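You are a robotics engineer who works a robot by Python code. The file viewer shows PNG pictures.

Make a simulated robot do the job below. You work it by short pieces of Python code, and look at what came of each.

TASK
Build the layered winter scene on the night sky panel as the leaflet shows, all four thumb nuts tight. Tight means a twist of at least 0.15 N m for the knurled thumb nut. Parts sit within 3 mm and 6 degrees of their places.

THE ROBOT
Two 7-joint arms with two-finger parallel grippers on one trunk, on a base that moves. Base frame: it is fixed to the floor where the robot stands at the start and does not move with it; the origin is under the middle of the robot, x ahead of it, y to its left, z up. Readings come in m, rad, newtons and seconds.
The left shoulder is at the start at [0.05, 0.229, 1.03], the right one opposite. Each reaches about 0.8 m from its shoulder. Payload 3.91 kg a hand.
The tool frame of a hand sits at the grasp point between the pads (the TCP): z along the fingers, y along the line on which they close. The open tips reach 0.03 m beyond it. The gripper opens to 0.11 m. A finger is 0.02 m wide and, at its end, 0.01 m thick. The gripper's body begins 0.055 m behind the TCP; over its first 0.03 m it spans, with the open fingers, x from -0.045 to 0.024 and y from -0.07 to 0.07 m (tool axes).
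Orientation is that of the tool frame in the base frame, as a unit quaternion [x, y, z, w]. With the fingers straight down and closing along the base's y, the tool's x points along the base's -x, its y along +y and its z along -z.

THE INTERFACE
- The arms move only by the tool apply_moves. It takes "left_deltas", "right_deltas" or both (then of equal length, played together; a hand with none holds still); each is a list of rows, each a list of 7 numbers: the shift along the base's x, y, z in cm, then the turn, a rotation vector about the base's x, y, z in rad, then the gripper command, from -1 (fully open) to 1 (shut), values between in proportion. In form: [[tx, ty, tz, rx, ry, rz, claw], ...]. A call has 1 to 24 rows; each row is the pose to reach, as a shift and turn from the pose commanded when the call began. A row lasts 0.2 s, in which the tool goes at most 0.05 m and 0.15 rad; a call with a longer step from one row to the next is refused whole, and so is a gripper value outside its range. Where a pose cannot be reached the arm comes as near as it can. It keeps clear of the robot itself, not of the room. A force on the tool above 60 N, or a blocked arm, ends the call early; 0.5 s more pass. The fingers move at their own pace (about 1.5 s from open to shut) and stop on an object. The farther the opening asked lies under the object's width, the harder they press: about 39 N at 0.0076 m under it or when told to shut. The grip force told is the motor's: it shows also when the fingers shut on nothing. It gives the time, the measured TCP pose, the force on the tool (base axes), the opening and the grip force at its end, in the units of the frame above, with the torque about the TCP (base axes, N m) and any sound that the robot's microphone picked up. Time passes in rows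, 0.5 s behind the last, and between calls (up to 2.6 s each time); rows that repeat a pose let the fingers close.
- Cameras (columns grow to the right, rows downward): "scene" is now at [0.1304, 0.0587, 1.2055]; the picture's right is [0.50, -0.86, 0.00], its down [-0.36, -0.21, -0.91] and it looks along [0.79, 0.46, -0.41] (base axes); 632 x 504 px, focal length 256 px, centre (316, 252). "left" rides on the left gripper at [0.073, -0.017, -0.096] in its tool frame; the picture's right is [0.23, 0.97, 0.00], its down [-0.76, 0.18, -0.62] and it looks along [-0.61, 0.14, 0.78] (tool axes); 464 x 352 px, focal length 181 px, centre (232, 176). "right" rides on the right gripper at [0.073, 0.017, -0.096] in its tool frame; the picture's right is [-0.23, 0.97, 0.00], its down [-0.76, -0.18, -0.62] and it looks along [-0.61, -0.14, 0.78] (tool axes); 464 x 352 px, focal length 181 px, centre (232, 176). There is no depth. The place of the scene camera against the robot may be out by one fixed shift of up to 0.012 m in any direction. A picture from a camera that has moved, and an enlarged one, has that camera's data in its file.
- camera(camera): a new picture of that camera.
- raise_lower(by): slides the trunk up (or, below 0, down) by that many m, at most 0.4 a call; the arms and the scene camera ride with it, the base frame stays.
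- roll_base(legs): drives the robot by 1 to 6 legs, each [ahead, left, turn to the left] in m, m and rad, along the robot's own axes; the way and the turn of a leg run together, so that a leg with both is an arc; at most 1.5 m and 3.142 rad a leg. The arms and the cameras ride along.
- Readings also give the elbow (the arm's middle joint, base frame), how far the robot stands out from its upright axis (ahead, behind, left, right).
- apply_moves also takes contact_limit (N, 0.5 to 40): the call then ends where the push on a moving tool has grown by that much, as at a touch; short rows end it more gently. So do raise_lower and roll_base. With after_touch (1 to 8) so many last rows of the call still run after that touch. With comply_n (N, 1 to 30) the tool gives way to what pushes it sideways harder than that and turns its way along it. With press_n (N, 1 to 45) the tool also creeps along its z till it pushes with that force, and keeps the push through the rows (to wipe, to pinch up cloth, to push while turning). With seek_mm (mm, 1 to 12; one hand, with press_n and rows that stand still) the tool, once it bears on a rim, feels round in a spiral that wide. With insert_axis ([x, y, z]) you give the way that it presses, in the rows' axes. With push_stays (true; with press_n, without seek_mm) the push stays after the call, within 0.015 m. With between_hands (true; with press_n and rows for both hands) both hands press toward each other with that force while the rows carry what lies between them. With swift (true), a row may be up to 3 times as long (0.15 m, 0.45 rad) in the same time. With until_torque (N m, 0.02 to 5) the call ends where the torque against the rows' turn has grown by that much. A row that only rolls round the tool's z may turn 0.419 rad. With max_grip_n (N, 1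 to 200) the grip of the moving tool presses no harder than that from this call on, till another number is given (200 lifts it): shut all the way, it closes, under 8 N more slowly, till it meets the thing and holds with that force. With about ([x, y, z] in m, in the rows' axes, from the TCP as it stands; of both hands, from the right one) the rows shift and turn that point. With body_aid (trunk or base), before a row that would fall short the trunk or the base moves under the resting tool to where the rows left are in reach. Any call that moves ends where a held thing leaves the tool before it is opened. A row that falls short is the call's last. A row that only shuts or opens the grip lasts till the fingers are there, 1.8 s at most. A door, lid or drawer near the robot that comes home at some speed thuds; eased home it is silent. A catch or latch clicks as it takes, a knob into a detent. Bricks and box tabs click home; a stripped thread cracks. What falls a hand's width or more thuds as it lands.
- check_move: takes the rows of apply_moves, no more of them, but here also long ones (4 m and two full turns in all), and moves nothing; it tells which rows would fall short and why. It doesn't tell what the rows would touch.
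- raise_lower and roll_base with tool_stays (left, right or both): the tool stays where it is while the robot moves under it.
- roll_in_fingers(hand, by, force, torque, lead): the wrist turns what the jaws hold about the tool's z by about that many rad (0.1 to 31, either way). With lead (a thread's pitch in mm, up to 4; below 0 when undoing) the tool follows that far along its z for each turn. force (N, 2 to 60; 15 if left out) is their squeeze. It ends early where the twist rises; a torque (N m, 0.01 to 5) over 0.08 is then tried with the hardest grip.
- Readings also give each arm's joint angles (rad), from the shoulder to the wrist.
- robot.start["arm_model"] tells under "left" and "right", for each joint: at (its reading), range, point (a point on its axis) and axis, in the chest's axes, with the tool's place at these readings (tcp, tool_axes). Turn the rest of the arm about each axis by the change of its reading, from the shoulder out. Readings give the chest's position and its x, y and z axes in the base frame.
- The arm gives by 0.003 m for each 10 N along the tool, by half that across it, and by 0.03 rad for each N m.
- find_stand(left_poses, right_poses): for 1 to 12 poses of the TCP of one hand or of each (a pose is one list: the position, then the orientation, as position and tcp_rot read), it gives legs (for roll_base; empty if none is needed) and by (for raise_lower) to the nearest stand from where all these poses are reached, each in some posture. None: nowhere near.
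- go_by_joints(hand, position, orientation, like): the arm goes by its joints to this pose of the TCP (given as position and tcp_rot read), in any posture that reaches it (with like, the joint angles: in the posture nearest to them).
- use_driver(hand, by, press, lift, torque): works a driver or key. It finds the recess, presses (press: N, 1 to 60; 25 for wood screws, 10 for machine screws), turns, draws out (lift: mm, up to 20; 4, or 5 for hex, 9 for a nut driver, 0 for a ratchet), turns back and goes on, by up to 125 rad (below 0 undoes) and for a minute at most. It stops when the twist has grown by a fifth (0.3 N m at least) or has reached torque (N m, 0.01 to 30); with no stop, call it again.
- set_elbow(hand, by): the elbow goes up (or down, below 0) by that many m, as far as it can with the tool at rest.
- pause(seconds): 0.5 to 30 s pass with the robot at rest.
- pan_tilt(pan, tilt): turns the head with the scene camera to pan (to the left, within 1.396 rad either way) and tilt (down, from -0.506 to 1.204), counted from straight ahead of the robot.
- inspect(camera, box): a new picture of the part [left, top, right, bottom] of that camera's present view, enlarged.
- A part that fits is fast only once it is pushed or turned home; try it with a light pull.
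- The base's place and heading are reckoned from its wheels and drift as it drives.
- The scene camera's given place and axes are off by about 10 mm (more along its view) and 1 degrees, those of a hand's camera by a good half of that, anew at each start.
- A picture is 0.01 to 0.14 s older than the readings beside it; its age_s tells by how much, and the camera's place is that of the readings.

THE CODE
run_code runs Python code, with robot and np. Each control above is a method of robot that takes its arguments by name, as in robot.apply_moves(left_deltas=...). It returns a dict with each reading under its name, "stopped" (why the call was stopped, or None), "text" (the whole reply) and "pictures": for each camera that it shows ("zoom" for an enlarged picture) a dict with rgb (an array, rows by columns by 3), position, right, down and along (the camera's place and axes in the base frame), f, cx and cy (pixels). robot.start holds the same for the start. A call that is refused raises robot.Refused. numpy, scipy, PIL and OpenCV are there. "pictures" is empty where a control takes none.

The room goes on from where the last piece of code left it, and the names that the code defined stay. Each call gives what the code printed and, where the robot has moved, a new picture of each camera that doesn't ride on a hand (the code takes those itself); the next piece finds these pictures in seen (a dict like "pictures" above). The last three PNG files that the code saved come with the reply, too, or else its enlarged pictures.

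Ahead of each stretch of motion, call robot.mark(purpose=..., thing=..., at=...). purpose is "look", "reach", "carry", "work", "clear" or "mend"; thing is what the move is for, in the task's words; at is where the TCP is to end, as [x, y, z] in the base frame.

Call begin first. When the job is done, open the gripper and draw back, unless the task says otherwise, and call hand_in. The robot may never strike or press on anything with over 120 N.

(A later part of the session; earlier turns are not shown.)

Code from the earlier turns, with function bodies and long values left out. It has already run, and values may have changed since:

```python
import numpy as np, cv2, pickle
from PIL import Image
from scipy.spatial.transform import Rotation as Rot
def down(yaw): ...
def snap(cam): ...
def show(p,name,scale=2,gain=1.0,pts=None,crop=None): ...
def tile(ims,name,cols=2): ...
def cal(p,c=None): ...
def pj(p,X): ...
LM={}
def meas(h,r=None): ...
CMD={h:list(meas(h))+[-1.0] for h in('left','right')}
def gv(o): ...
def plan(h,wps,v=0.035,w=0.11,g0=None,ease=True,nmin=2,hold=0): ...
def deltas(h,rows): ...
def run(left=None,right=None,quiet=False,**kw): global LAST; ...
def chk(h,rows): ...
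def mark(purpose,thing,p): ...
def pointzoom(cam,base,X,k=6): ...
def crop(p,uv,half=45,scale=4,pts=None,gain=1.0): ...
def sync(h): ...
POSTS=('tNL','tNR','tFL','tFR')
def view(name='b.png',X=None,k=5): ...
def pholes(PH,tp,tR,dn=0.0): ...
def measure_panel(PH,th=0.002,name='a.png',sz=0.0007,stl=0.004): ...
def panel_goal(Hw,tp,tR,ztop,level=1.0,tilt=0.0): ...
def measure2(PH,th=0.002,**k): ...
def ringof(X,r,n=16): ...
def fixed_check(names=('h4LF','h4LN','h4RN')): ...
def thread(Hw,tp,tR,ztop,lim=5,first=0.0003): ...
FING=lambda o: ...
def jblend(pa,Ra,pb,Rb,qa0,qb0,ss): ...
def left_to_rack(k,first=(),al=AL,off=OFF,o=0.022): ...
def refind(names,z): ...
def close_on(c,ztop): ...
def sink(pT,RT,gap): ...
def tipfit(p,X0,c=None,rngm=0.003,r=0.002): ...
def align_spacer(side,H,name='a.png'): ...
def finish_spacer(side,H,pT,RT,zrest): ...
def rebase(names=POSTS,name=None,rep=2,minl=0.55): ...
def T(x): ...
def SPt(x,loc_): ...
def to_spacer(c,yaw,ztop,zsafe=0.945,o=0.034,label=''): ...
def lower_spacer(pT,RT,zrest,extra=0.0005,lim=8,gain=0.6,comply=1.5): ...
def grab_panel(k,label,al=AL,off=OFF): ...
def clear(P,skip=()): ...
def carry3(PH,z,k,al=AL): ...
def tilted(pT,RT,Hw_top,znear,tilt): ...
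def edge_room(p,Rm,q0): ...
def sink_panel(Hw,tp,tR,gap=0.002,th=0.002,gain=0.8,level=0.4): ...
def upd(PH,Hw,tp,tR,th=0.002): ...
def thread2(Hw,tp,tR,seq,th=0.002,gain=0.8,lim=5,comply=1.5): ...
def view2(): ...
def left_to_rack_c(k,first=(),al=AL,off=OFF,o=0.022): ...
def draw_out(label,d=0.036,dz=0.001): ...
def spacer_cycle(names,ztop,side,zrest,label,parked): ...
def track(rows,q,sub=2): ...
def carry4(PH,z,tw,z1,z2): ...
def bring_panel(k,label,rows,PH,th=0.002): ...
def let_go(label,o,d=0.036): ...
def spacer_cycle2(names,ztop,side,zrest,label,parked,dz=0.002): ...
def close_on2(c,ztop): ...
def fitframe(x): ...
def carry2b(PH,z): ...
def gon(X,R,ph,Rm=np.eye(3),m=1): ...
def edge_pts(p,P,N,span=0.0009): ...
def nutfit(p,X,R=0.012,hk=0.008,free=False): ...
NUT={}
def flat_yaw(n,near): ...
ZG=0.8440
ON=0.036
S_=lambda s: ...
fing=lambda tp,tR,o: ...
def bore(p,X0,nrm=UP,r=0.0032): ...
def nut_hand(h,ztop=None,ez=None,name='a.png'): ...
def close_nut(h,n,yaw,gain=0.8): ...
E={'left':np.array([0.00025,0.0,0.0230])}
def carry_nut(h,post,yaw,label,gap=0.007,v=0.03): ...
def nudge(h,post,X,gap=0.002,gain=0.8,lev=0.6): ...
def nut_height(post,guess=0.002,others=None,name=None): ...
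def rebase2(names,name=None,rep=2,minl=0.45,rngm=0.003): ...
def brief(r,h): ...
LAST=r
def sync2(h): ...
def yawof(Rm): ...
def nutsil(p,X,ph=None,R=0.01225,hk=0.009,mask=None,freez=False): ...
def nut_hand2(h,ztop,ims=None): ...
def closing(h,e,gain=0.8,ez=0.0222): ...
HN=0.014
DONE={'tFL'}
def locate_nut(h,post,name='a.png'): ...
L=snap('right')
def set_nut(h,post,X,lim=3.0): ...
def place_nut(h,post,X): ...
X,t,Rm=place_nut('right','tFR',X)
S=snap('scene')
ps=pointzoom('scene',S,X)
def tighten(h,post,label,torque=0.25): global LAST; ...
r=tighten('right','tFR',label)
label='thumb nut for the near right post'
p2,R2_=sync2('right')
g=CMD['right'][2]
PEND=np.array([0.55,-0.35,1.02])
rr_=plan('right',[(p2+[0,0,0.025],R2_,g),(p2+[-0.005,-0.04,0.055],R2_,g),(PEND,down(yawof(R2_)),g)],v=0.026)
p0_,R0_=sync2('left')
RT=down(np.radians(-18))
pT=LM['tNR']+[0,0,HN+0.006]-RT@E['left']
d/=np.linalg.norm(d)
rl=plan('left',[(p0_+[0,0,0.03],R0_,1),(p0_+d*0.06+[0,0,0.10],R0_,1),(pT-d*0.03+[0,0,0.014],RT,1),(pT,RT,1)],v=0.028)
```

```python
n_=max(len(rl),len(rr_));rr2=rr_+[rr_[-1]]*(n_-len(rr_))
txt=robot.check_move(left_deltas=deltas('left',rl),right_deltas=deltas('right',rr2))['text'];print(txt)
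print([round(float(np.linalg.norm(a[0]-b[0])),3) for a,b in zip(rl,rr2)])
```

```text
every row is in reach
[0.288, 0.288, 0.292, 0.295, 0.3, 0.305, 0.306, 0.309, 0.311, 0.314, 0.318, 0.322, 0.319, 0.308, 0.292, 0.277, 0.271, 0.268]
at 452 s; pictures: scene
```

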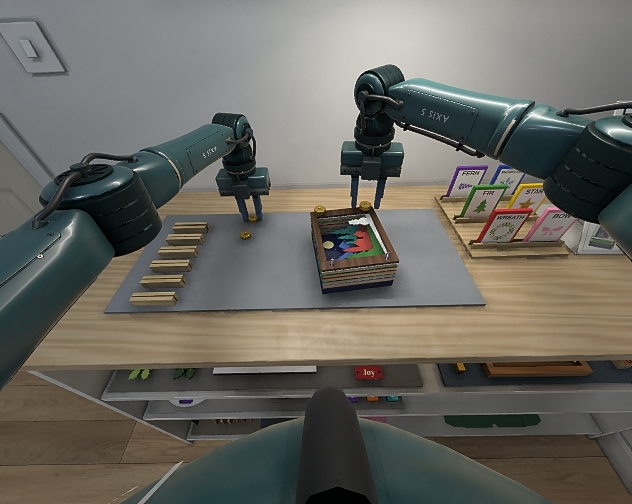

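```python
mark('carry',label,pT-[0,0,0.017])
r=run(left=rl,right=rr_);assert not r['stopped']
X,t,Rm=locate_nut('left','tNR')
L=snap('left');show(L,'b.png',2,pts=pj(L,[LM[n] for n in POSTS]))
```

```text
left p [ 0.4422 -0.1154  0.9406] err mm [-1.3  2.   1.3] rot mrad [-4.4 -0.5 -3.6] F [-0.3 -0.9 -0.9] T [0.02 0.01 0.03] open 0.0241 17.6 elbow [0.355 0.17  1.105] q [ 1.65 -0.13 -1.51  1.21 -1.52  1.64  1.02]
right p [ 0.5485 -0.3526  1.0197] err mm [-1.5 -2.6 -0.3] rot mrad [-4.9 -2.7  2.3] F [ 0.1 -0.   0.3] T [-0.01  0.   -0.01] open 0.0375 0.1 elbow [ 0.273 -0.44   1.126] q [ 1.76  0.82 -1.46  1.19 -1.54  1.85  0.54]
t 456.4 chest [0.002  0.001  1.0811] stopped None
  | left joints allow a turn about the tool's z of: [4.014, -1.92]
  | right joints allow a turn about the tool's z of: [2.443, -3.491]
  | stops so far: 1
hand fit not used [ 0.59 -0.22 22.5 ]
in hand [ 0.1 -0.1 22.5] inl 0.6 0.93 [('tNL', 0.99)] res [-0.  -0.  -0.1 -0.  -0.1 -0.3 -0.1  0.  -0.  -0.1]
nut top - tip: cam [ 0.24  0.99 20.63] reading [-1.24  1.94 21.29] fit [-0.62  1.04 20.74] sd [0.25 0.16 0.22 2.65 2.98 2.17] tilt [ 0.5 -4.1]
at 456 s; pictures: scene, a.png, b.png
```

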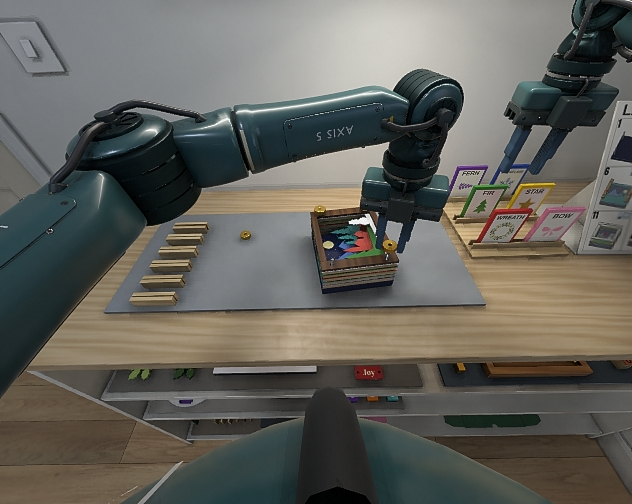

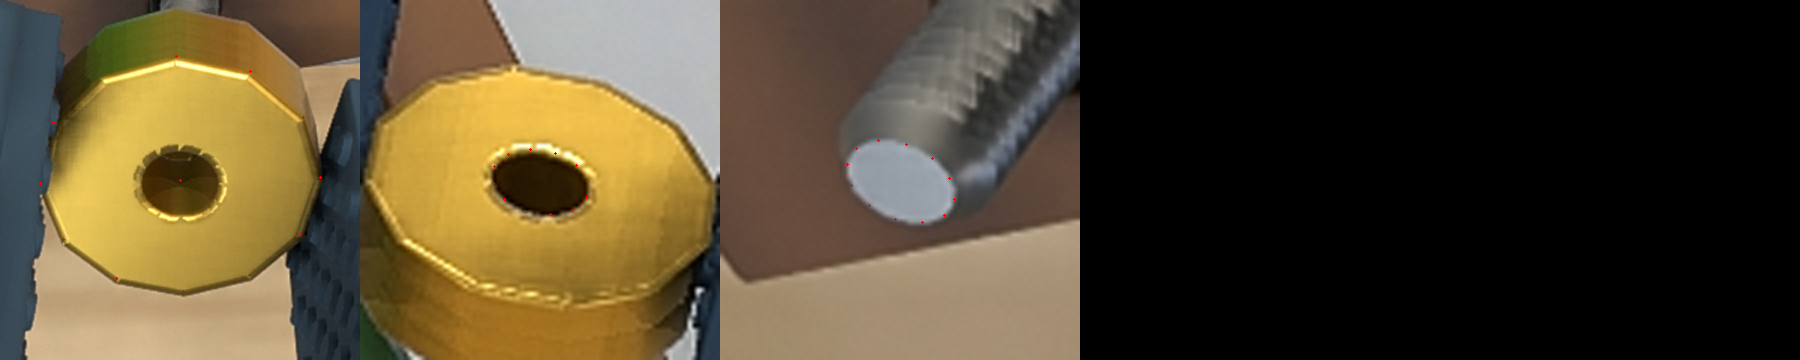

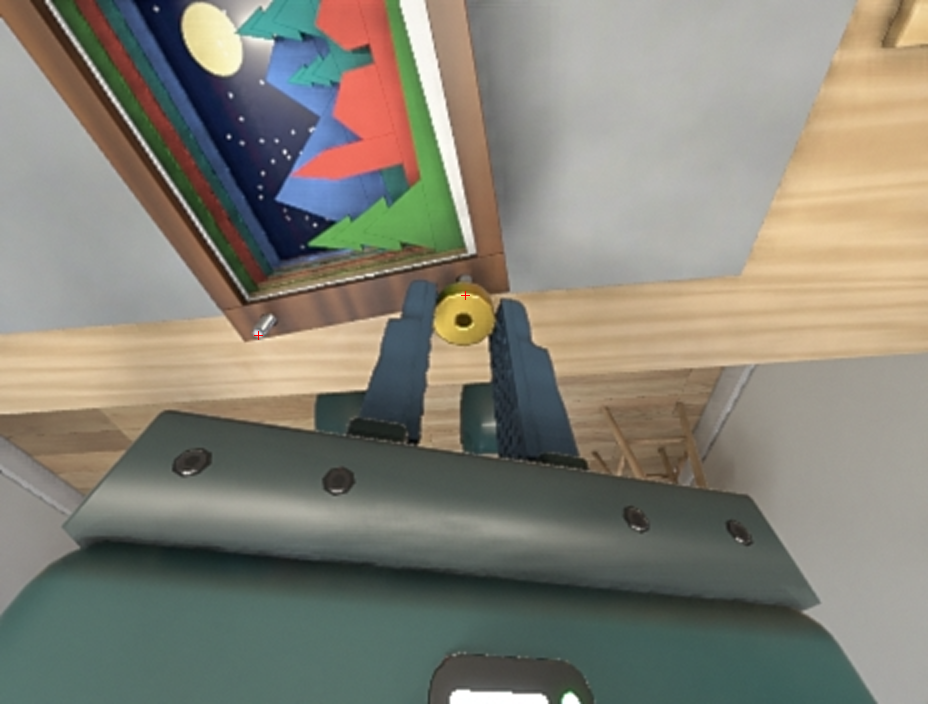

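```python
r=set_nut('left','tNR',X)
X,t,Rm=locate_nut('left','tNR')
S=snap('scene');ps=pointzoom('scene',S,X);Image.fromarray(crop(ps,pj(ps,X-[0,0,0.012]),100,4,pj(ps,[X,LM['tNR']]),1.3)).save('b.png')
```

```text
left p [ 0.4427 -0.1177  0.9228] err mm [0. 0. 0.] rot mrad [0. 0. 0.] F [-0.1  0.2  0.8] T [0.   0.03 0.  ] open 0.0241 17.4 elbow [0.353 0.17  1.099] q [ 1.62 -0.13 -1.53  1.21 -1.53  1.62  1.02]
t 459.0 chest [0.002  0.0009 1.081 ] stopped stopped in row 11 (left hand): the force on the tool changed by as much as was asked; the commanded pose now lies on the row's line, as far along as the tool got
  | left joints allow a turn about the tool's z of: [4.014, -1.92]
  | stops so far: 1
  | stopped in row 11 (left hand): the force on the tool changed by as much as was asked; the commanded pose now lies on the row's line, as far along as the tool got
in hand [ 0.62 -0.19 22.5 ] inl 0.73 0.82 [('tNL', 0.94)] res [-0.1 -0.1 -0.2 -0.  -0.4  0.   0.1  0.2  0.  -0.3]
nut top - tip: cam [0.99 0.51 3.06] reading [-0.16 -0.25  3.49] fit [-0.2   0.15  3.39] sd [0.24 0.16 0.22 2.79 2.99 1.96] tilt [1.6 3.8]
at 459 s; pictures: scene, a.png, b.png
```

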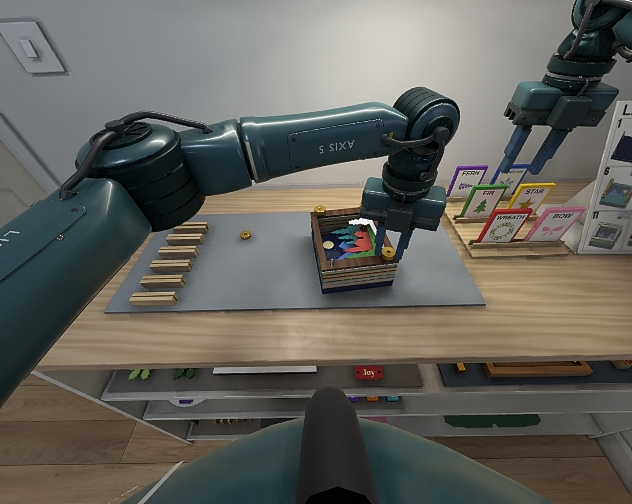

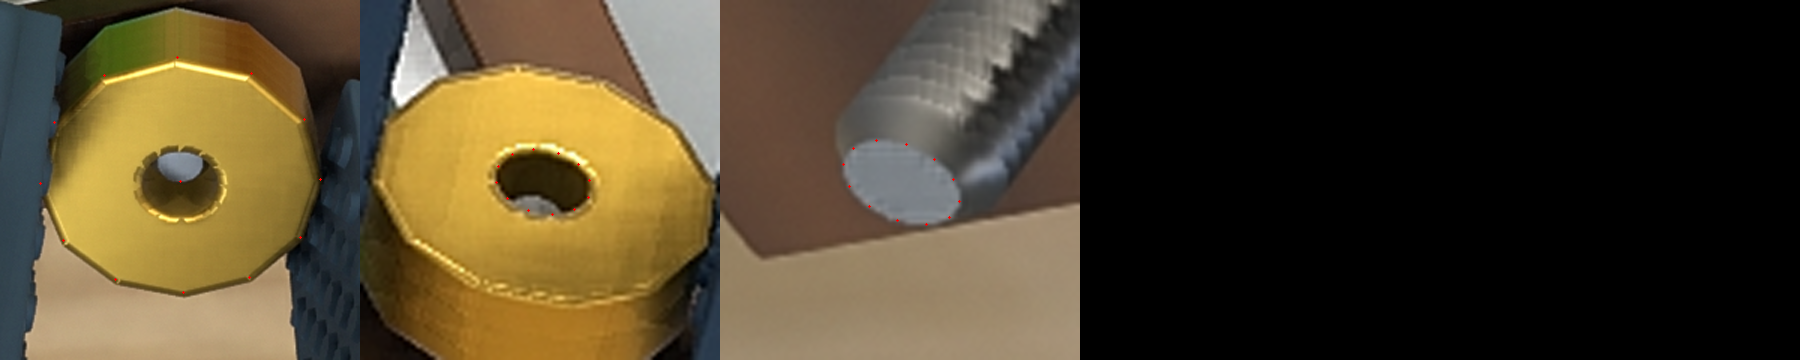

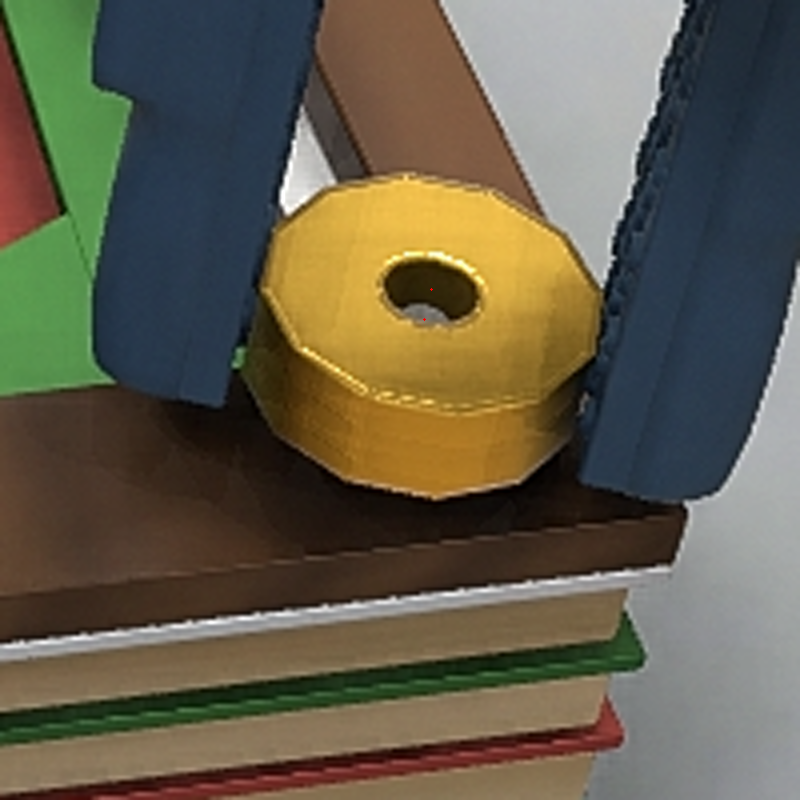

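```python
r=tighten('left','tNR',label)
```

```text
time_s: 539.4
left_position: [0.7331, 0.1801, 0.9193]
left_tcp_rot: [0.887, -0.461, -0.006, -0.006]
left_contact_force: [-0.1, 0.2, 0.1]
left_mean force: [0.08, 0.01, -0.01]
left_wrist_torque: [0.02, 0.01, 0.0]
left_opening: 0.0383
left_finger_force: 0.0
left_joint angles: [1.663, -0.138, -1.597, 1.201, -1.477, 1.583, -0.026]
left_elbow: [0.5407, 0.4059, 1.1106]
stops so far: 1
fingers rolled: 19.443
strokes: 10
stopped: the twist at the wrist rose to the torque asked for
[ 0.4442 -0.1166  0.9187] -78.06532762723936
at 539 s; pictures: scene, b.png, a.png
```

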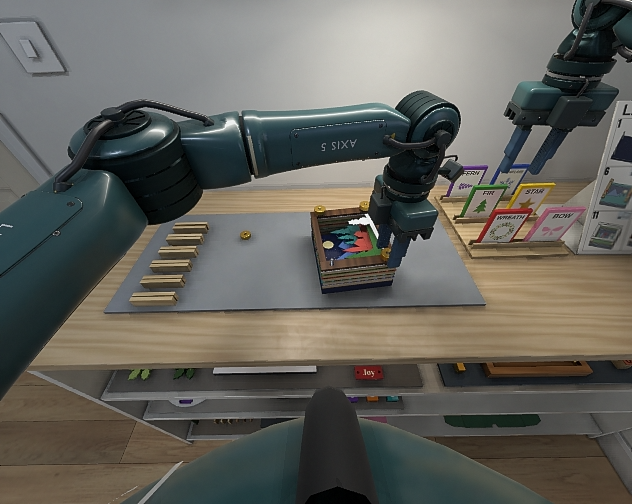

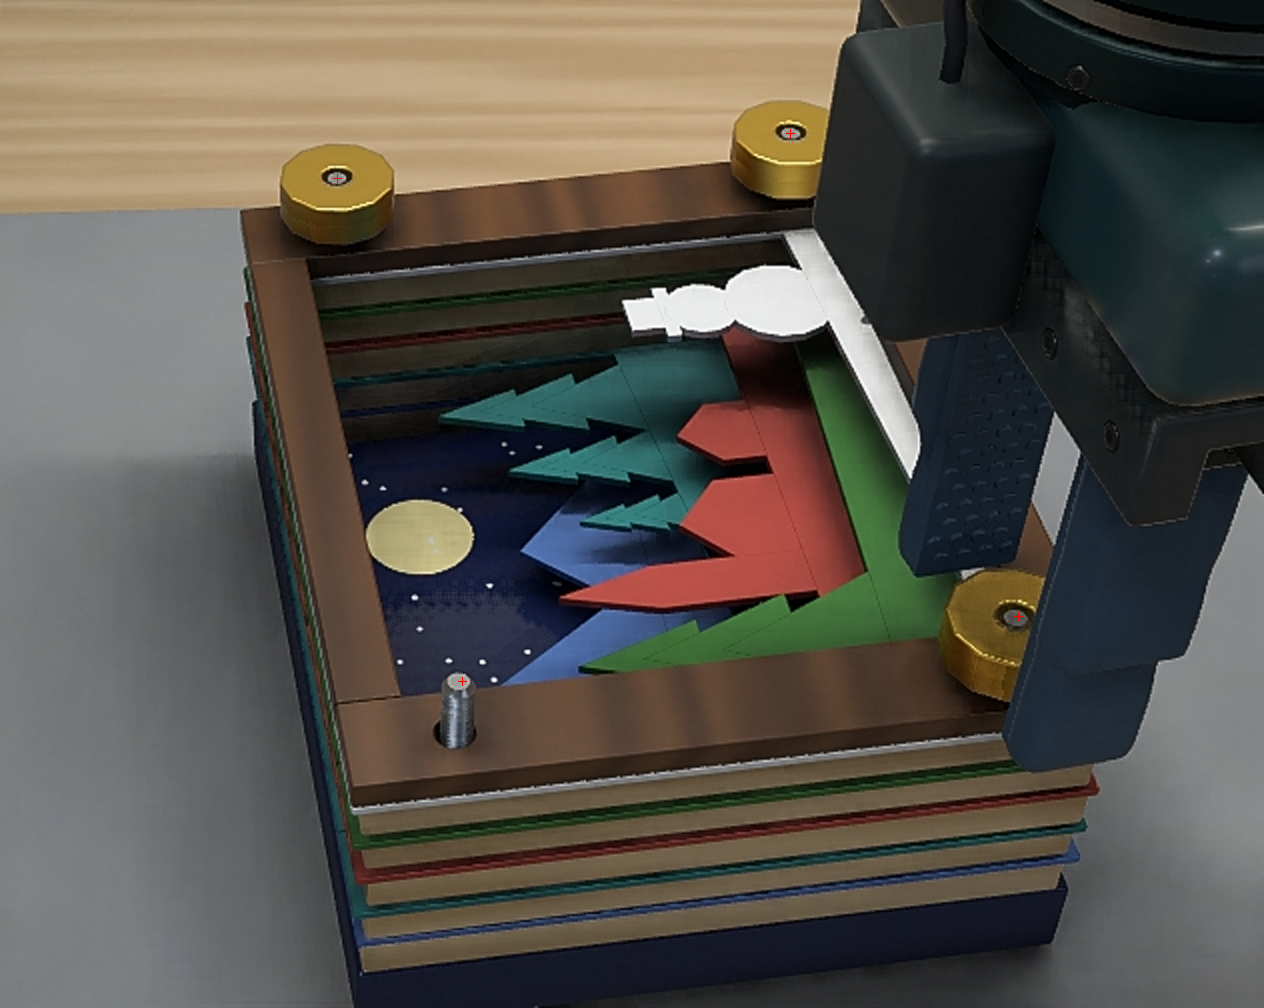

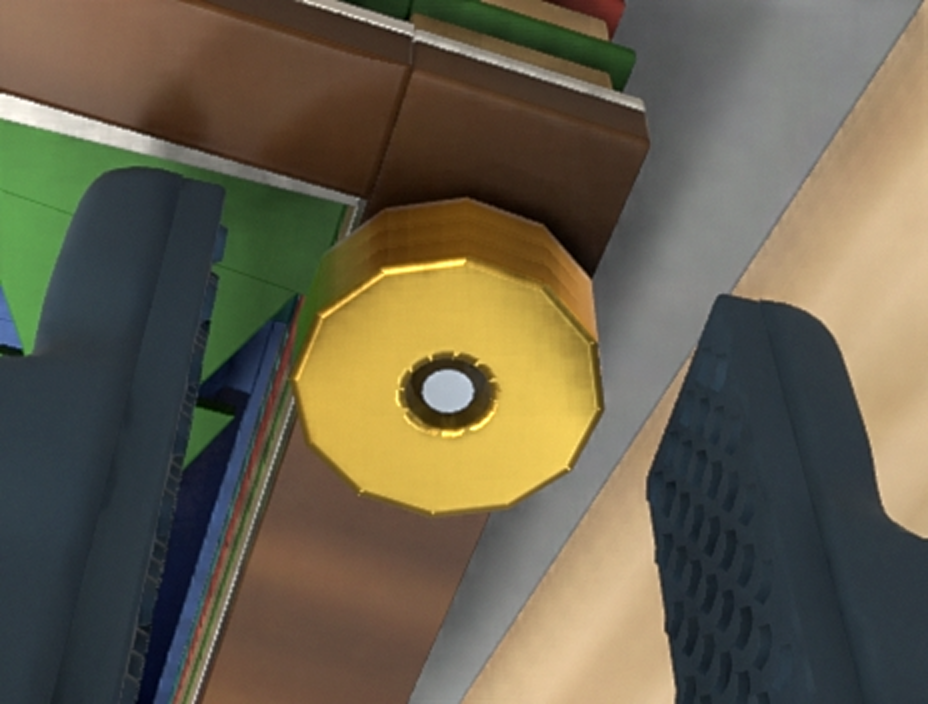

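```python
DONE.add('tNR');label='thumb nut for the near left post'
S=snap('scene');a=nutfit(pointzoom('scene',S,LM['n2']),LM['n2']);print(((a['X']-LM['n2'])*1000).round(2),round(np.degrees(a['ph']),1));NUT['n2']=a
p_,R_=sync2('left');y0=yawof(R_);yl=flat_yaw('n2',np.radians(-10));pl_=np.array([*LM['n2'][:2],ZG+0.002]);g=CMD['left'][2]
wl=[(p_+[0,0,0.024],R_,g),(p_+[0.012,0.025,0.034],down(0.9*y0+0.1*yl),g),(np.array([0.535,0.07,0.948]),down(0.25*y0+0.75*yl),g),(pl_+[-0.006,-0.014,0.05],down(yl),gv(ON)),(pl_+[0,0,0.03],down(yl),gv(ON)),(pl_,down(yl),gv(ON))]
rl=plan('left',wl,v=0.027,w=0.12);t_=chk('left',rl);print(np.degrees(yl),len(rl),t_);assert 'every' in t_
mark('reach',label,pl_-[0,0,0.002]);r=run(left=rl);assert not r['stopped']
ims=[];e,a=nut_hand2('left',LM['n2'][2],ims)
assert a['inl']>0.7 and abs(e[0])<0.004 and abs(e[1])<0.005 and abs(e[2]-0.0235)<0.005
r=run(left=closing('left',e),max_grip_n=20)
el_,al_=nut_hand2('left',LM['n2'][2],ims);tile(ims,'a.png',2)
rebase2(POSTS,'b.png')
```

```text
[-0.03 -0.02  0.  ] 26.9
-18.077270850389862 18 every row is in reach
left p [0.5885 0.1808 0.8467] err mm [-0.7  0.   0.7] rot mrad [-1.2  2.6 -0.2] F [-0.1  0.1  0.4] T [0.   0.   0.04] open 0.0362 0.1 elbow [0.339 0.342 1.069] q [ 1.53  0.45 -1.66  1.1  -1.55  1.46  0.34]
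t 543.4 chest [0.0021 0.0008 1.0811] stopped None
  | left joints allow a turn about the tool's z of: [3.316, -2.618]
  | stops so far: 1
left nut in tool [ 0.83 -0.73 25.03] inl 0.58 free z [-0.03 -0.54 26.73] 0.88 flats off by deg 0.5
Traceback (most recent call last):
  File "code140", line 8, in <module>
    assert a['inl']>0.7 and abs(e[0])<0.004 and abs(e[1])<0.005 and abs(e[2]-0.0235)<0.005
           ^^^^^^^^^^^^^^^^^^^^^^^^^^^^^^^^^^^^^^^^^^^^^^^^^^^^^^^^^^^^^^^^^^^^^^^^^^^^^^^
AssertionError
at 543 s; pictures: scene, 1155_zoom.png, 1160_zoom.png
```

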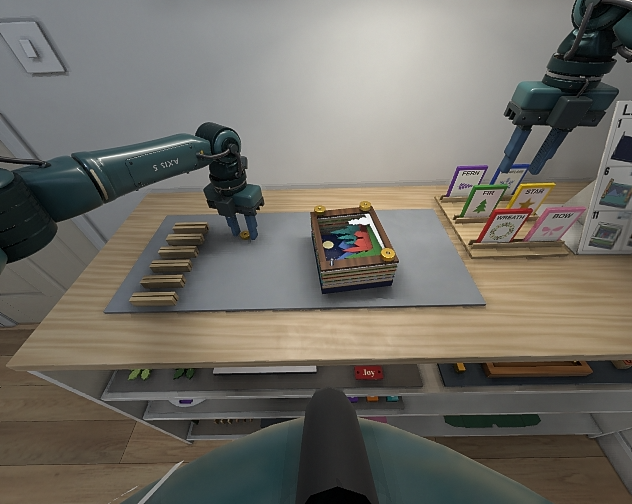

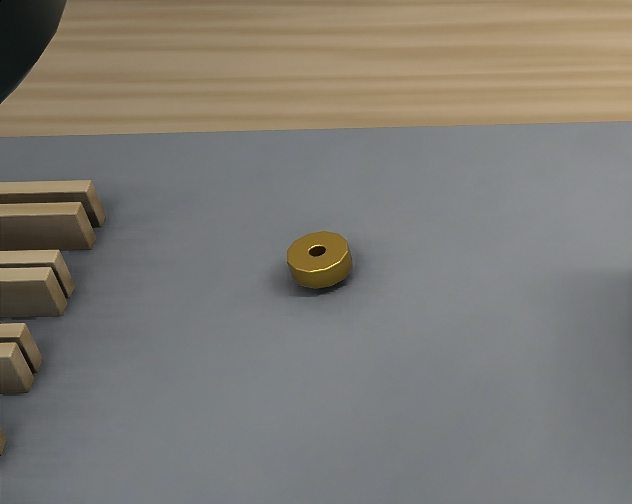

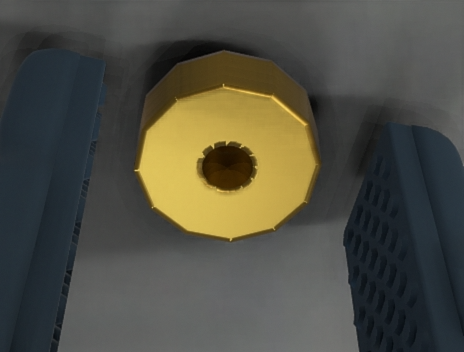

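```python
r=run(left=closing('left',np.array([0.0005,-0.00065,0.0255])),max_grip_n=20)
ims=[];el_,al_=nut_hand2('left',LM['n2'][2],ims);tile(ims,'a.png',2)
e2,a2,_=nut_hand('left',ztop=LM['n2'][2],name=None)
rebase2(POSTS,'b.png')
```

```text
left p [0.5894 0.1805 0.8434] err mm [ 0.1 -1.4 -0.4] rot mrad [-0.9  0.4 -0.6] F [-0.8  0.4 -0.7] T [0.01 0.02 0.  ] open 0.023 17.2 elbow [0.342 0.344 1.064] q [ 1.53  0.44 -1.66  1.09 -1.55  1.46  0.33]
t 545.2 chest [0.002  0.0009 1.0811] stopped None
  | left joints allow a turn about the tool's z of: [3.316, -2.618]
  | stops so far: 1
left nut in tool [ 0.23 -0.07 22.34] inl 0.6 free z [-0.92  0.13 23.95] 0.92 flats off by deg -0.2
nut in tool [-0.26 -0.1  22.82] inl 0.72 r 3.96
base moved [-0.04  0.32] -4.1 mrad; res {'tNL': [-0.02, 0.04], 'tNR': [0.01, -0.03], 'tFL': [-0.01, 0.06], 'tFR': [0.02, -0.07]}
at 545 s; pictures: scene, a.png, b.png
```

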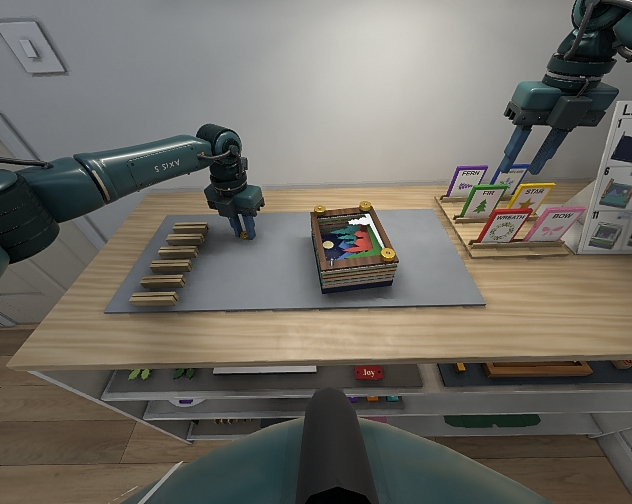

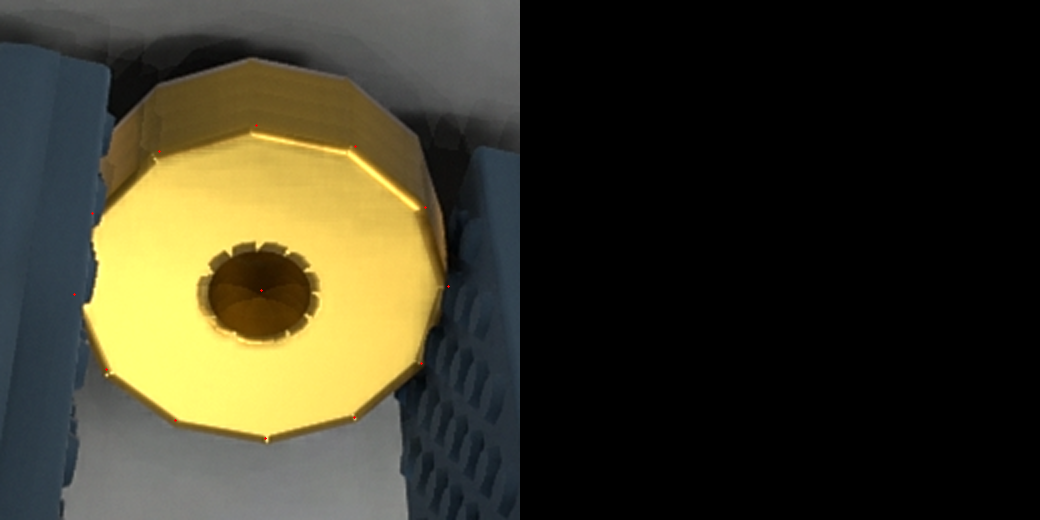

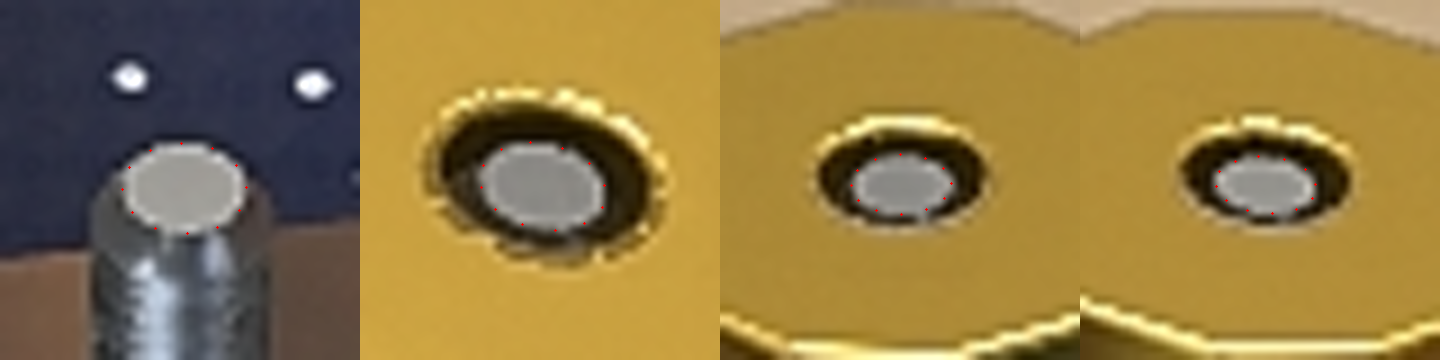

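```python
E['left']=np.array([-0.0003,-0.00005,0.0229]);LOOSE=set()
p0_,R0_=sync2('left');RT=down(np.radians(-6));pT=LM['tNL']+[0,0,HN+0.0055]-RT@E['left'];d=pT-p0_;d[2]=0;d/=np.linalg.norm(d)
rl=plan('left',[(p0_+[0,0,0.03],R0_,1),(p0_+d*0.07+[0,0,0.10],R0_,1),(pT-d*0.03+[0,0,0.014],RT,1),(pT,RT,1)],v=0.028)
assert 'every' in chk('left',rl)
mark('carry',label,pT-[0,0,0.0165]);r=run(left=rl);assert not r['stopped']
X,t,Rm=locate_nut('left','tNL')
```

```text
left p [ 0.4294 -0.0181  0.941 ] err mm [-1.4 -0.4  1.8] rot mrad [-3.9  1.  -2. ] F [-0.2 -0.8  0.1] T [-0.01  0.02  0.01] open 0.023 17.7 elbow [0.354 0.271 1.128] q [ 1.72  0.21 -1.59  1.59 -1.43  1.57  1.28]
t 548.5 chest [0.002  0.001  1.0816] stopped None
  | left joints allow a turn about the tool's z of: [4.189, -1.745]
  | stops so far: 1
in hand [-0.14  0.   22.9 ] inl 0.78 0.92 [('tNR', 1.0)] res [-0.2  0.2 -0.4 -0.  -0.1 -0.2  0.3  0.6  0.1 -0.3]
nut top - tip: cam [ 0.6   0.68 18.95] reading [-1.28 -0.57 21.29] fit [-0.46 -0.22 20.57] sd [0.26 0.1  0.26 2.07 2.95 2.78] tilt [-1.2 -1. ]
at 548 s; pictures: scene, a.png
```

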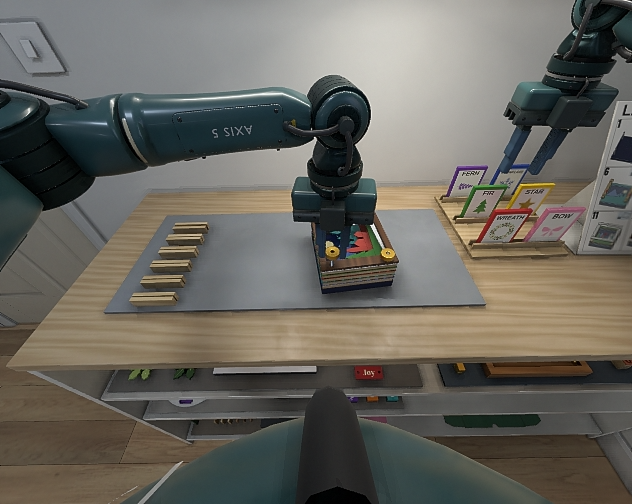

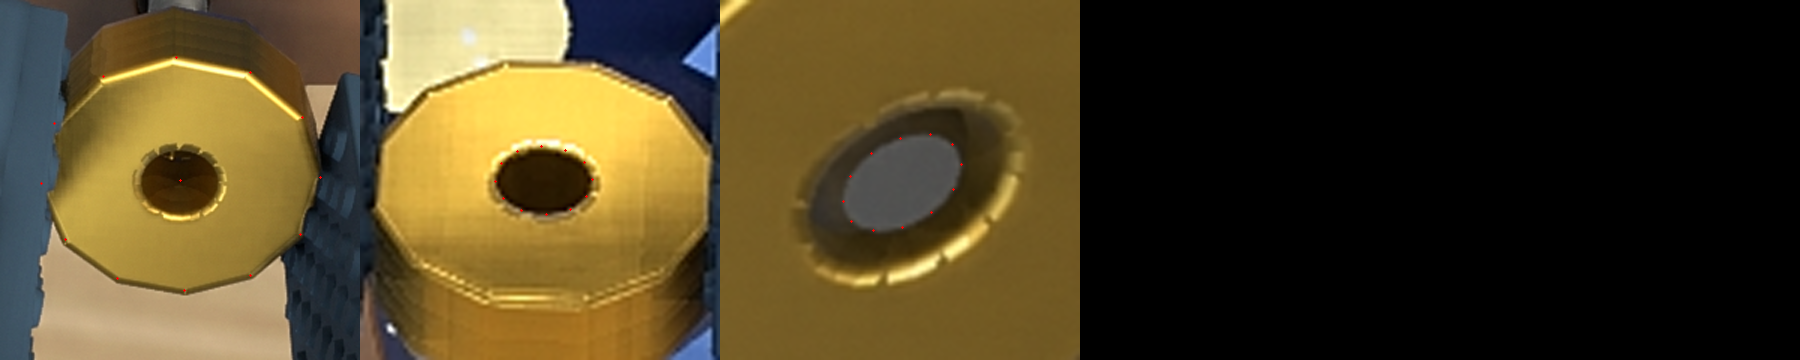

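```python
r=set_nut('left','tNL',X)
X,t,Rm=locate_nut('left','tNL')
assert abs(X[2]-LM['tNL'][2]-0.0033)<0.001 and np.linalg.norm((X-LM['tNL'])[:2])<0.001
r=tighten('left','tNL',label)
```

```text
left p [ 0.4293 -0.0187  0.9234] err mm [0. 0. 0.] rot mrad [0. 0. 0.] F [ 1.1 -0.5 -0.2] T [-0.   -0.01  0.01] open 0.0227 19.0 elbow [0.357 0.272 1.116] q [ 1.69  0.21 -1.61  1.6  -1.45  1.55  1.28]
t 551.0 chest [0.002  0.0009 1.0815] stopped stopped in row 11 (left hand): the force on the tool changed by as much as was asked; the commanded pose now lies on the row's line, as far along as the tool got
  | left joints allow a turn about the tool's z of: [4.189, -1.745]
  | stops so far: 1
  | stopped in row 11 (left hand): the force on the tool changed by as much as was asked; the commanded pose now lies on the row's line, as far along as the tool got
hand fit not used [ 0.38 -0.03 22.9 ]
in hand [-0.14  0.   22.9 ] inl 0.69 0.65 [('tNR', 1.0)] res [-0.6  0.5 -1.  -0.   0.2  0.3  0.2  1.3  0.2 -0.9]
nut top - tip: cam [0.37 0.02 2.96] reading [-1.5  -1.2   3.69] fit [-0.28 -0.11  3.63] sd [0.24 0.11 0.25 2.27 2.98 2.65] tilt [-2.3  3.4]
time_s: 617.0
left_position: [0.6822, 0.2664, 0.9214]
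left_tcp_rot: [-0.108, 0.994, 0.007, -0.003]
left_contact_force: [-0.5, -1.0, -0.1]
left_mean force: [0.07, -0.03, 0.01]
left_wrist_torque: [0.04, -0.02, 0.01]
left_opening: 0.0356
left_finger_force: 0.1
left_joint angles: [1.571, 0.195, -1.482, 1.593, -1.569, 1.674, -1.932]
left_elbow: [0.5027, 0.5015, 1.0831]
stops so far: 1
fingers rolled: 19.129
strokes: 8
stopped: the twist at the wrist rose to the torque asked for
[ 0.4303 -0.0192  0.9196] 169.30051244593764
at 617 s; pictures: scene, b.png, a.png
```

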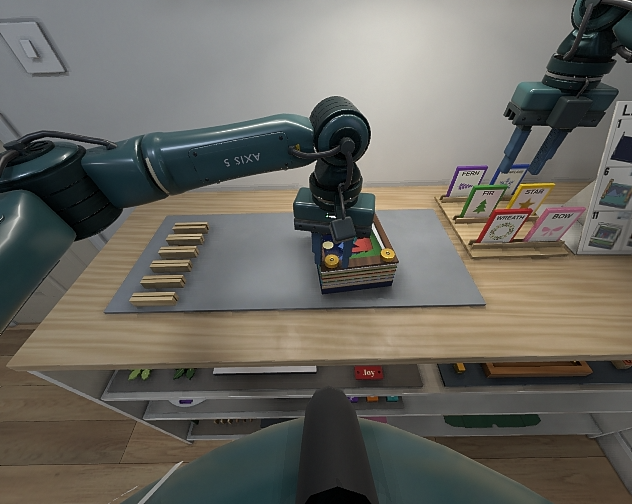

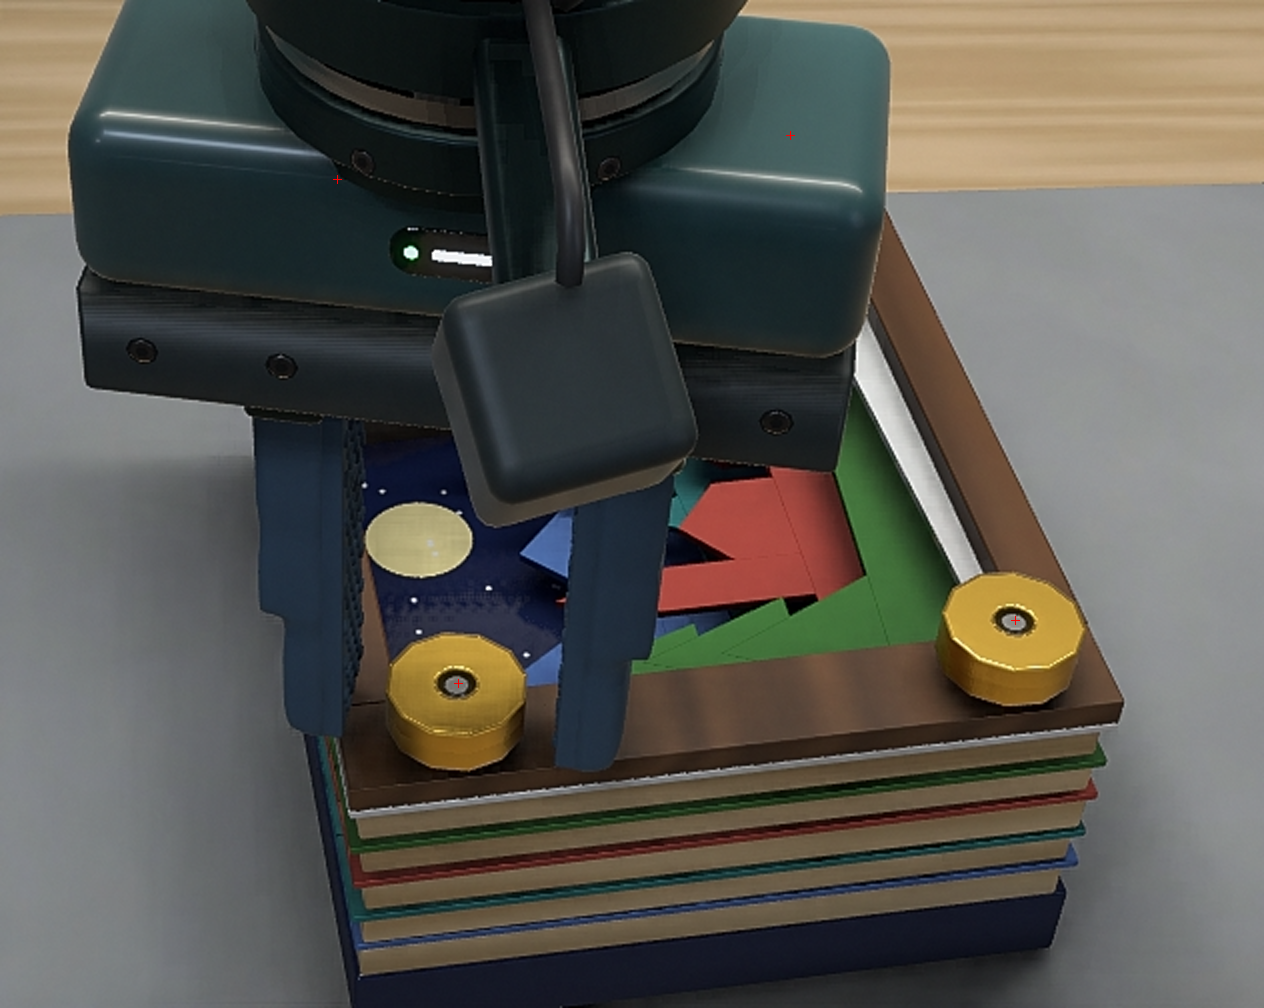

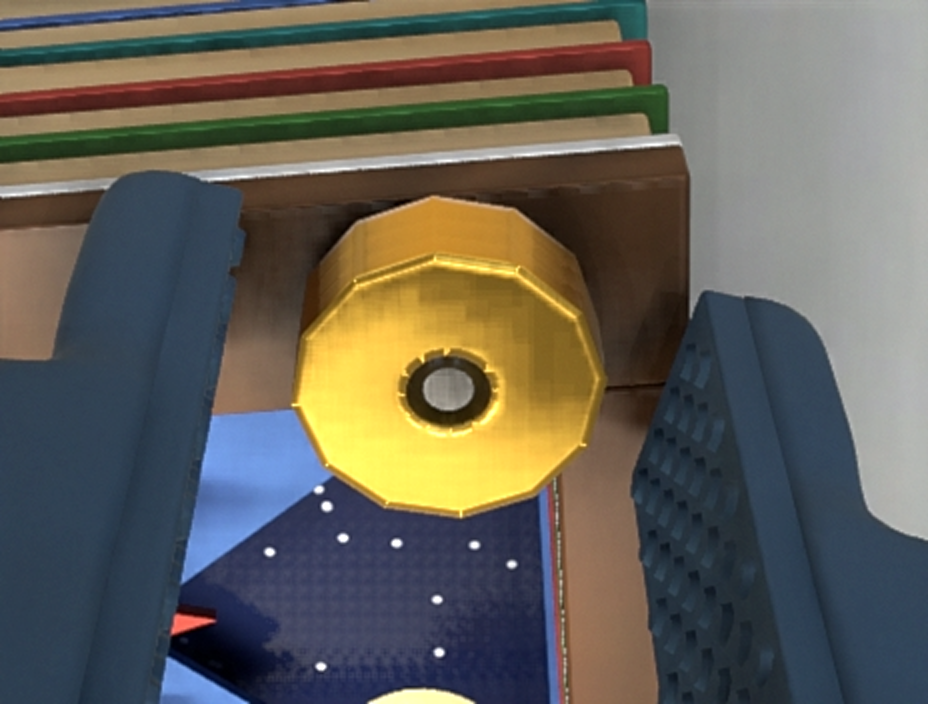

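```python
rebase2(['tNL','tNR'])
START={'tFL':15.0,'tFR':-12-0.3+1.4+15,'tNR':-18-0.2+15,'tNL':-6-0.1-0.2+15}
ims=[]
for n in('tNL','tNR'):
    out=[]
    for k in range(3):
        S=snap('scene');p=pointzoom('scene',S,LM[n]);a=nutsil(p,LM[n]);cam=cal(p)['position'];d=a['X']-cam
        kk=np.dot((LM[n]-cam)[:2],d[:2])/np.dot(d[:2],d[:2]);out.append([(cam+kk*d-LM[n])[2]*1000,np.degrees(a['ph']),(START[n]-np.degrees(a['ph']))%30,a['inl']])
    print(n,np.round(out,2).tolist());ims.append(crop(p,a['uv']+[0,10],65,5,a['ring']))
tile(ims,'a.png',2)
tp,tR,L=sync('left');p=pointzoom('left',L,LM['tNL']);a=nutsil(p,np.array([*(tp+tR@[0,0,0.023])[:2],tp[2]-0.023]));print('hand cam phase',np.degrees(a['ph']),a['inl'])
```

```text
base moved [-0.47  0.36] -1.5 mrad; res {'tNL': [-0.01, 0.04], 'tNR': [0.01, -0.04]}
tNL [[0.41, 7.96, 0.74, 0.87], [0.41, 8.2, 0.5, 0.88], [0.41, 7.43, 1.27, 0.84]]
tNR [[0.33, 18.97, 7.83, 0.92], [0.33, 19.46, 7.34, 0.92], [0.33, 19.07, 7.73, 0.92]]
hand cam phase 7.7723330773587005 0.6466165413533834
at 617 s; pictures: a.png
```

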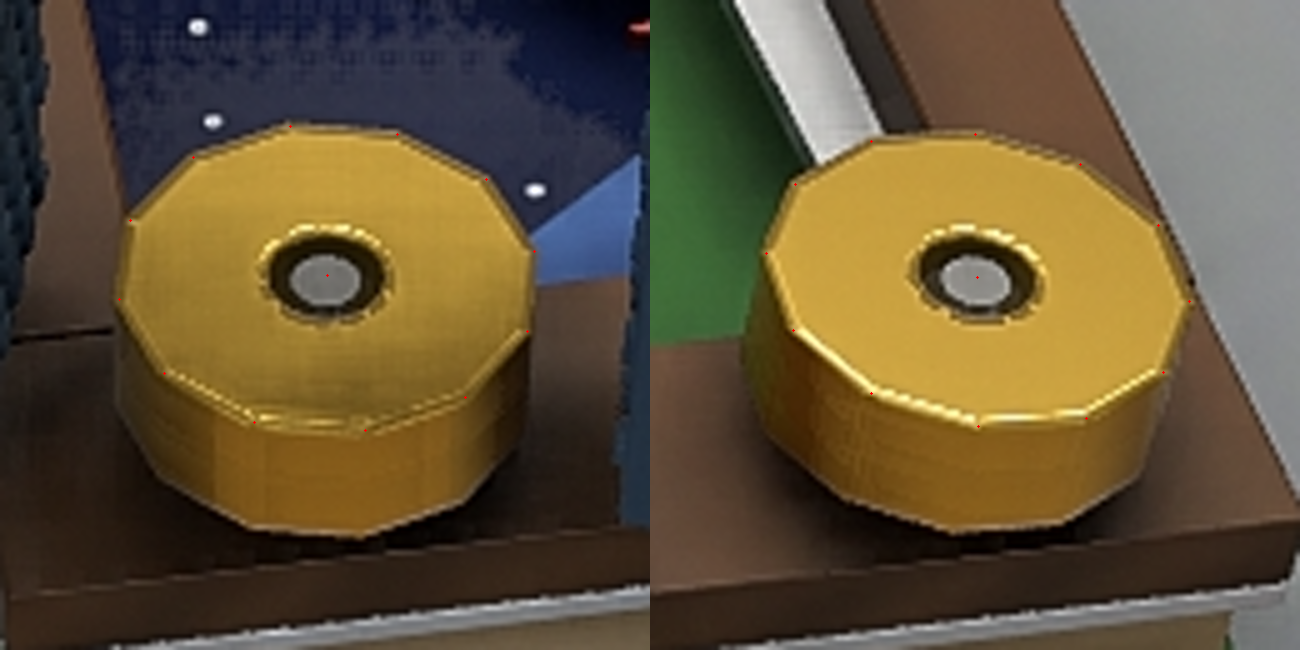

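```python
import os,glob
print(os.getcwd(),len(glob.glob('*.png')),[f for f in glob.glob('112*')])
S=snap('scene');ims=[]
for n,f in(('tFL','1121_zoom.png'),('tFR','1122_zoom.png')):
    fs=glob.glob(f)+glob.glob('*/'+f)+glob.glob('/tmp/**/'+f,recursive=True)
    if not fs: print('no file',f);continue
    p=dict(pointzoom('scene',S,LM[n]));p['rgb']=np.array(Image.open(fs[0]).convert('RGB'));a=nutsil(p,LM[n])
    print(n,round(np.degrees(a['ph']),1),'turn mod 30:',round((START[n]-np.degrees(a['ph']))%30,1),a['inl']);ims.append(crop(p,a['uv']+[0,10],65,5,a['ring']))
if ims: tile(ims,'a.png',2)
```

```text
/workdir/runs/start0 3 []
tFL 9.0 turn mod 30: 6.0 0.7786259541984732
tFR 13.5 turn mod 30: 20.6 0.7709923664122137
at 617 s; pictures: a.png
```

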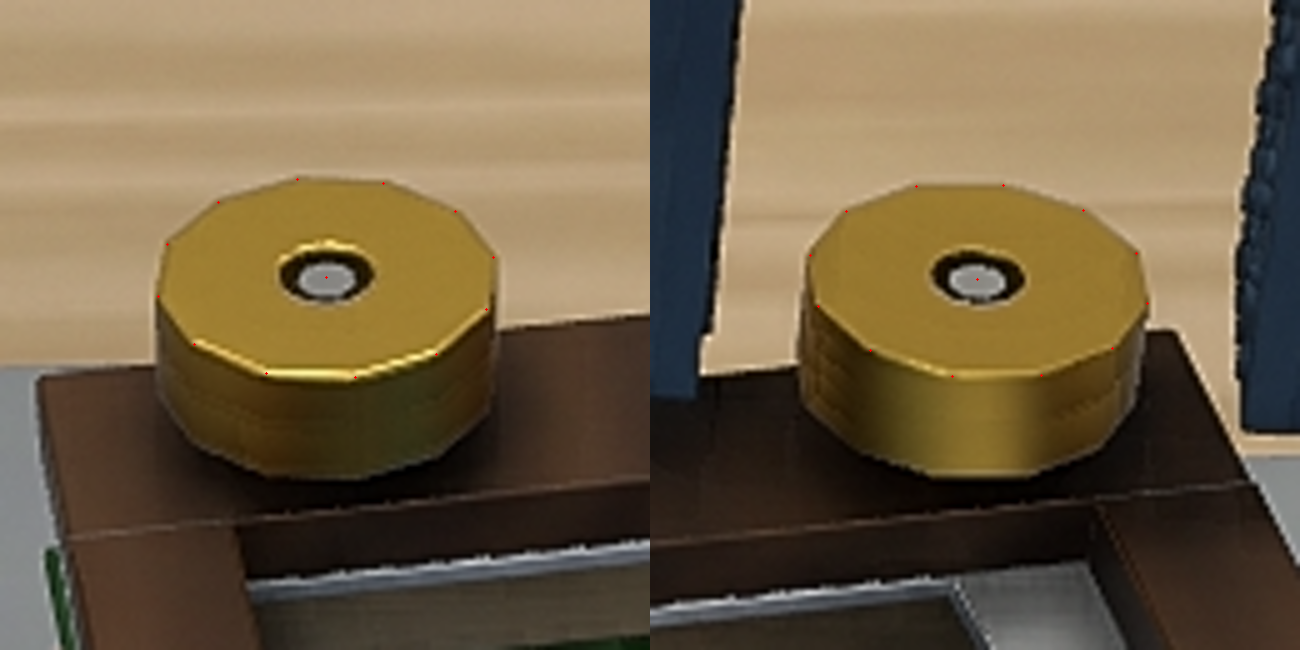

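```python
ims=[];e,a=nut_hand2('left',LM['tNL'][2]+0.0004,ims);e2,a2,_=nut_hand('left',ztop=LM['tNL'][2]+0.0004,name=None)
tp,tR=sync2('left');y0=yawof(tR);yf=np.radians(7.9+15);yf+=np.round((y0-yf)/(np.pi/6))*np.pi/6;print(np.degrees([y0,yf]))
pg=tp+tR@[0.5*e2[0],0.7*e2[1],0];mark('work',label,pg)
Rf=Rot.from_euler('z',yf-y0).as_matrix()@tR
r=run(left=[(pg,Rf,gv(0.03))]+[(pg,Rf,1.0)]*2,max_grip_n=200)
def phase(n,k=3):
    o=[]
    for i in range(k):
        S=snap('scene');p=pointzoom('scene',S,LM[n]);o.append(np.degrees(nutsil(p,LM[n],mask=lambda N:np.abs(N[:,0])>0.5)['ph']))
    return np.round(o,1)
print('phase',phase('tNL'))
r=run(left=[(pg,Rot.from_euler('z',-0.015*k).as_matrix()@Rf,1.0) for k in range(1,25)],until_torque=0.25)
print('turned deg',np.degrees(yf-yawof(meas('left',r)[1]))%360,'phase',phase('tNL'));print(r['text'][:420]);view()
```

```text
left nut in tool [-0.37 -0.2  23.29] inl 0.62 free z [ 0.87 -0.21 21.33] 0.98 flats off by deg 3.3
nut in tool [ 0.28 -0.07 22.41] inl 0.71 r 3.36
[169.2285 172.9   ]
left p [ 0.4303 -0.0181  0.9214] err mm [0.2 0.6 0.9] rot mrad [-1.3 -1.3 -0.8] F [0.3 0.4 0.9] T [ 0.06 -0.02 -0.01] open 0.0225 38.7 elbow [0.358 0.269 1.083] q [ 1.57  0.2  -1.48  1.59 -1.57  1.67 -1.87]
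t 617.9 chest [0.002  0.0009 1.0816] stopped None
  | left joints allow a turn about the tool's z of: [1.047, -4.887]
  | stops so far: 1
phase [6.8 7.1 7. ]
left p [ 0.4304 -0.0181  0.9214] err mm [0. 0. 0.] rot mrad [0. 0. 0.] F [ 0.7  0.7 -0.2] T [-0.07  0.03  0.02] open 0.0225 39.0 elbow [0.358 0.269 1.083] q [ 1.57  0.2  -1.48  1.59 -1.57  1.67 -1.87]
t 618.9 chest [0.002  0.001  1.0816] stopped stopped in row 3 (left hand): the torque grew by the amount asked; the commanded pose is now the measured one
  | left joints allow a turn about the tool's z of: [1.047, -4.887]
  | stops so far: 1
  | stopped in row 3 (left hand): the torque grew by the amount asked; the commanded pose is now the measured one
turned deg 0.16053501663472708 phase [6.1 6.7 5.9]
time_s: 618.9
left_position: [0.6823, 0.2665, 0.9214]
left_tcp_rot: [-0.139, 0.99, 0.006, -0.004]
left_contact_force: [0.4, 0.9, -0.2]
left_wrist_torque: [-0.08, 0.0, 0.02]
left_opening: 0.0225
left_finger_force: 39.0
left_joint angles: [1.569, 0.195, -1.48, 1.593, -1.569, 1.674, -1.873]
left_elbow: [0.5027, 0.5015, 1.0831]
right_position: [0.9228, 0.0057, 1.0197]
right_tcp_rot: [0.992, 0.127, 0.002, 0.002]
right_con
at 619 s; pictures: scene, b.png
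```

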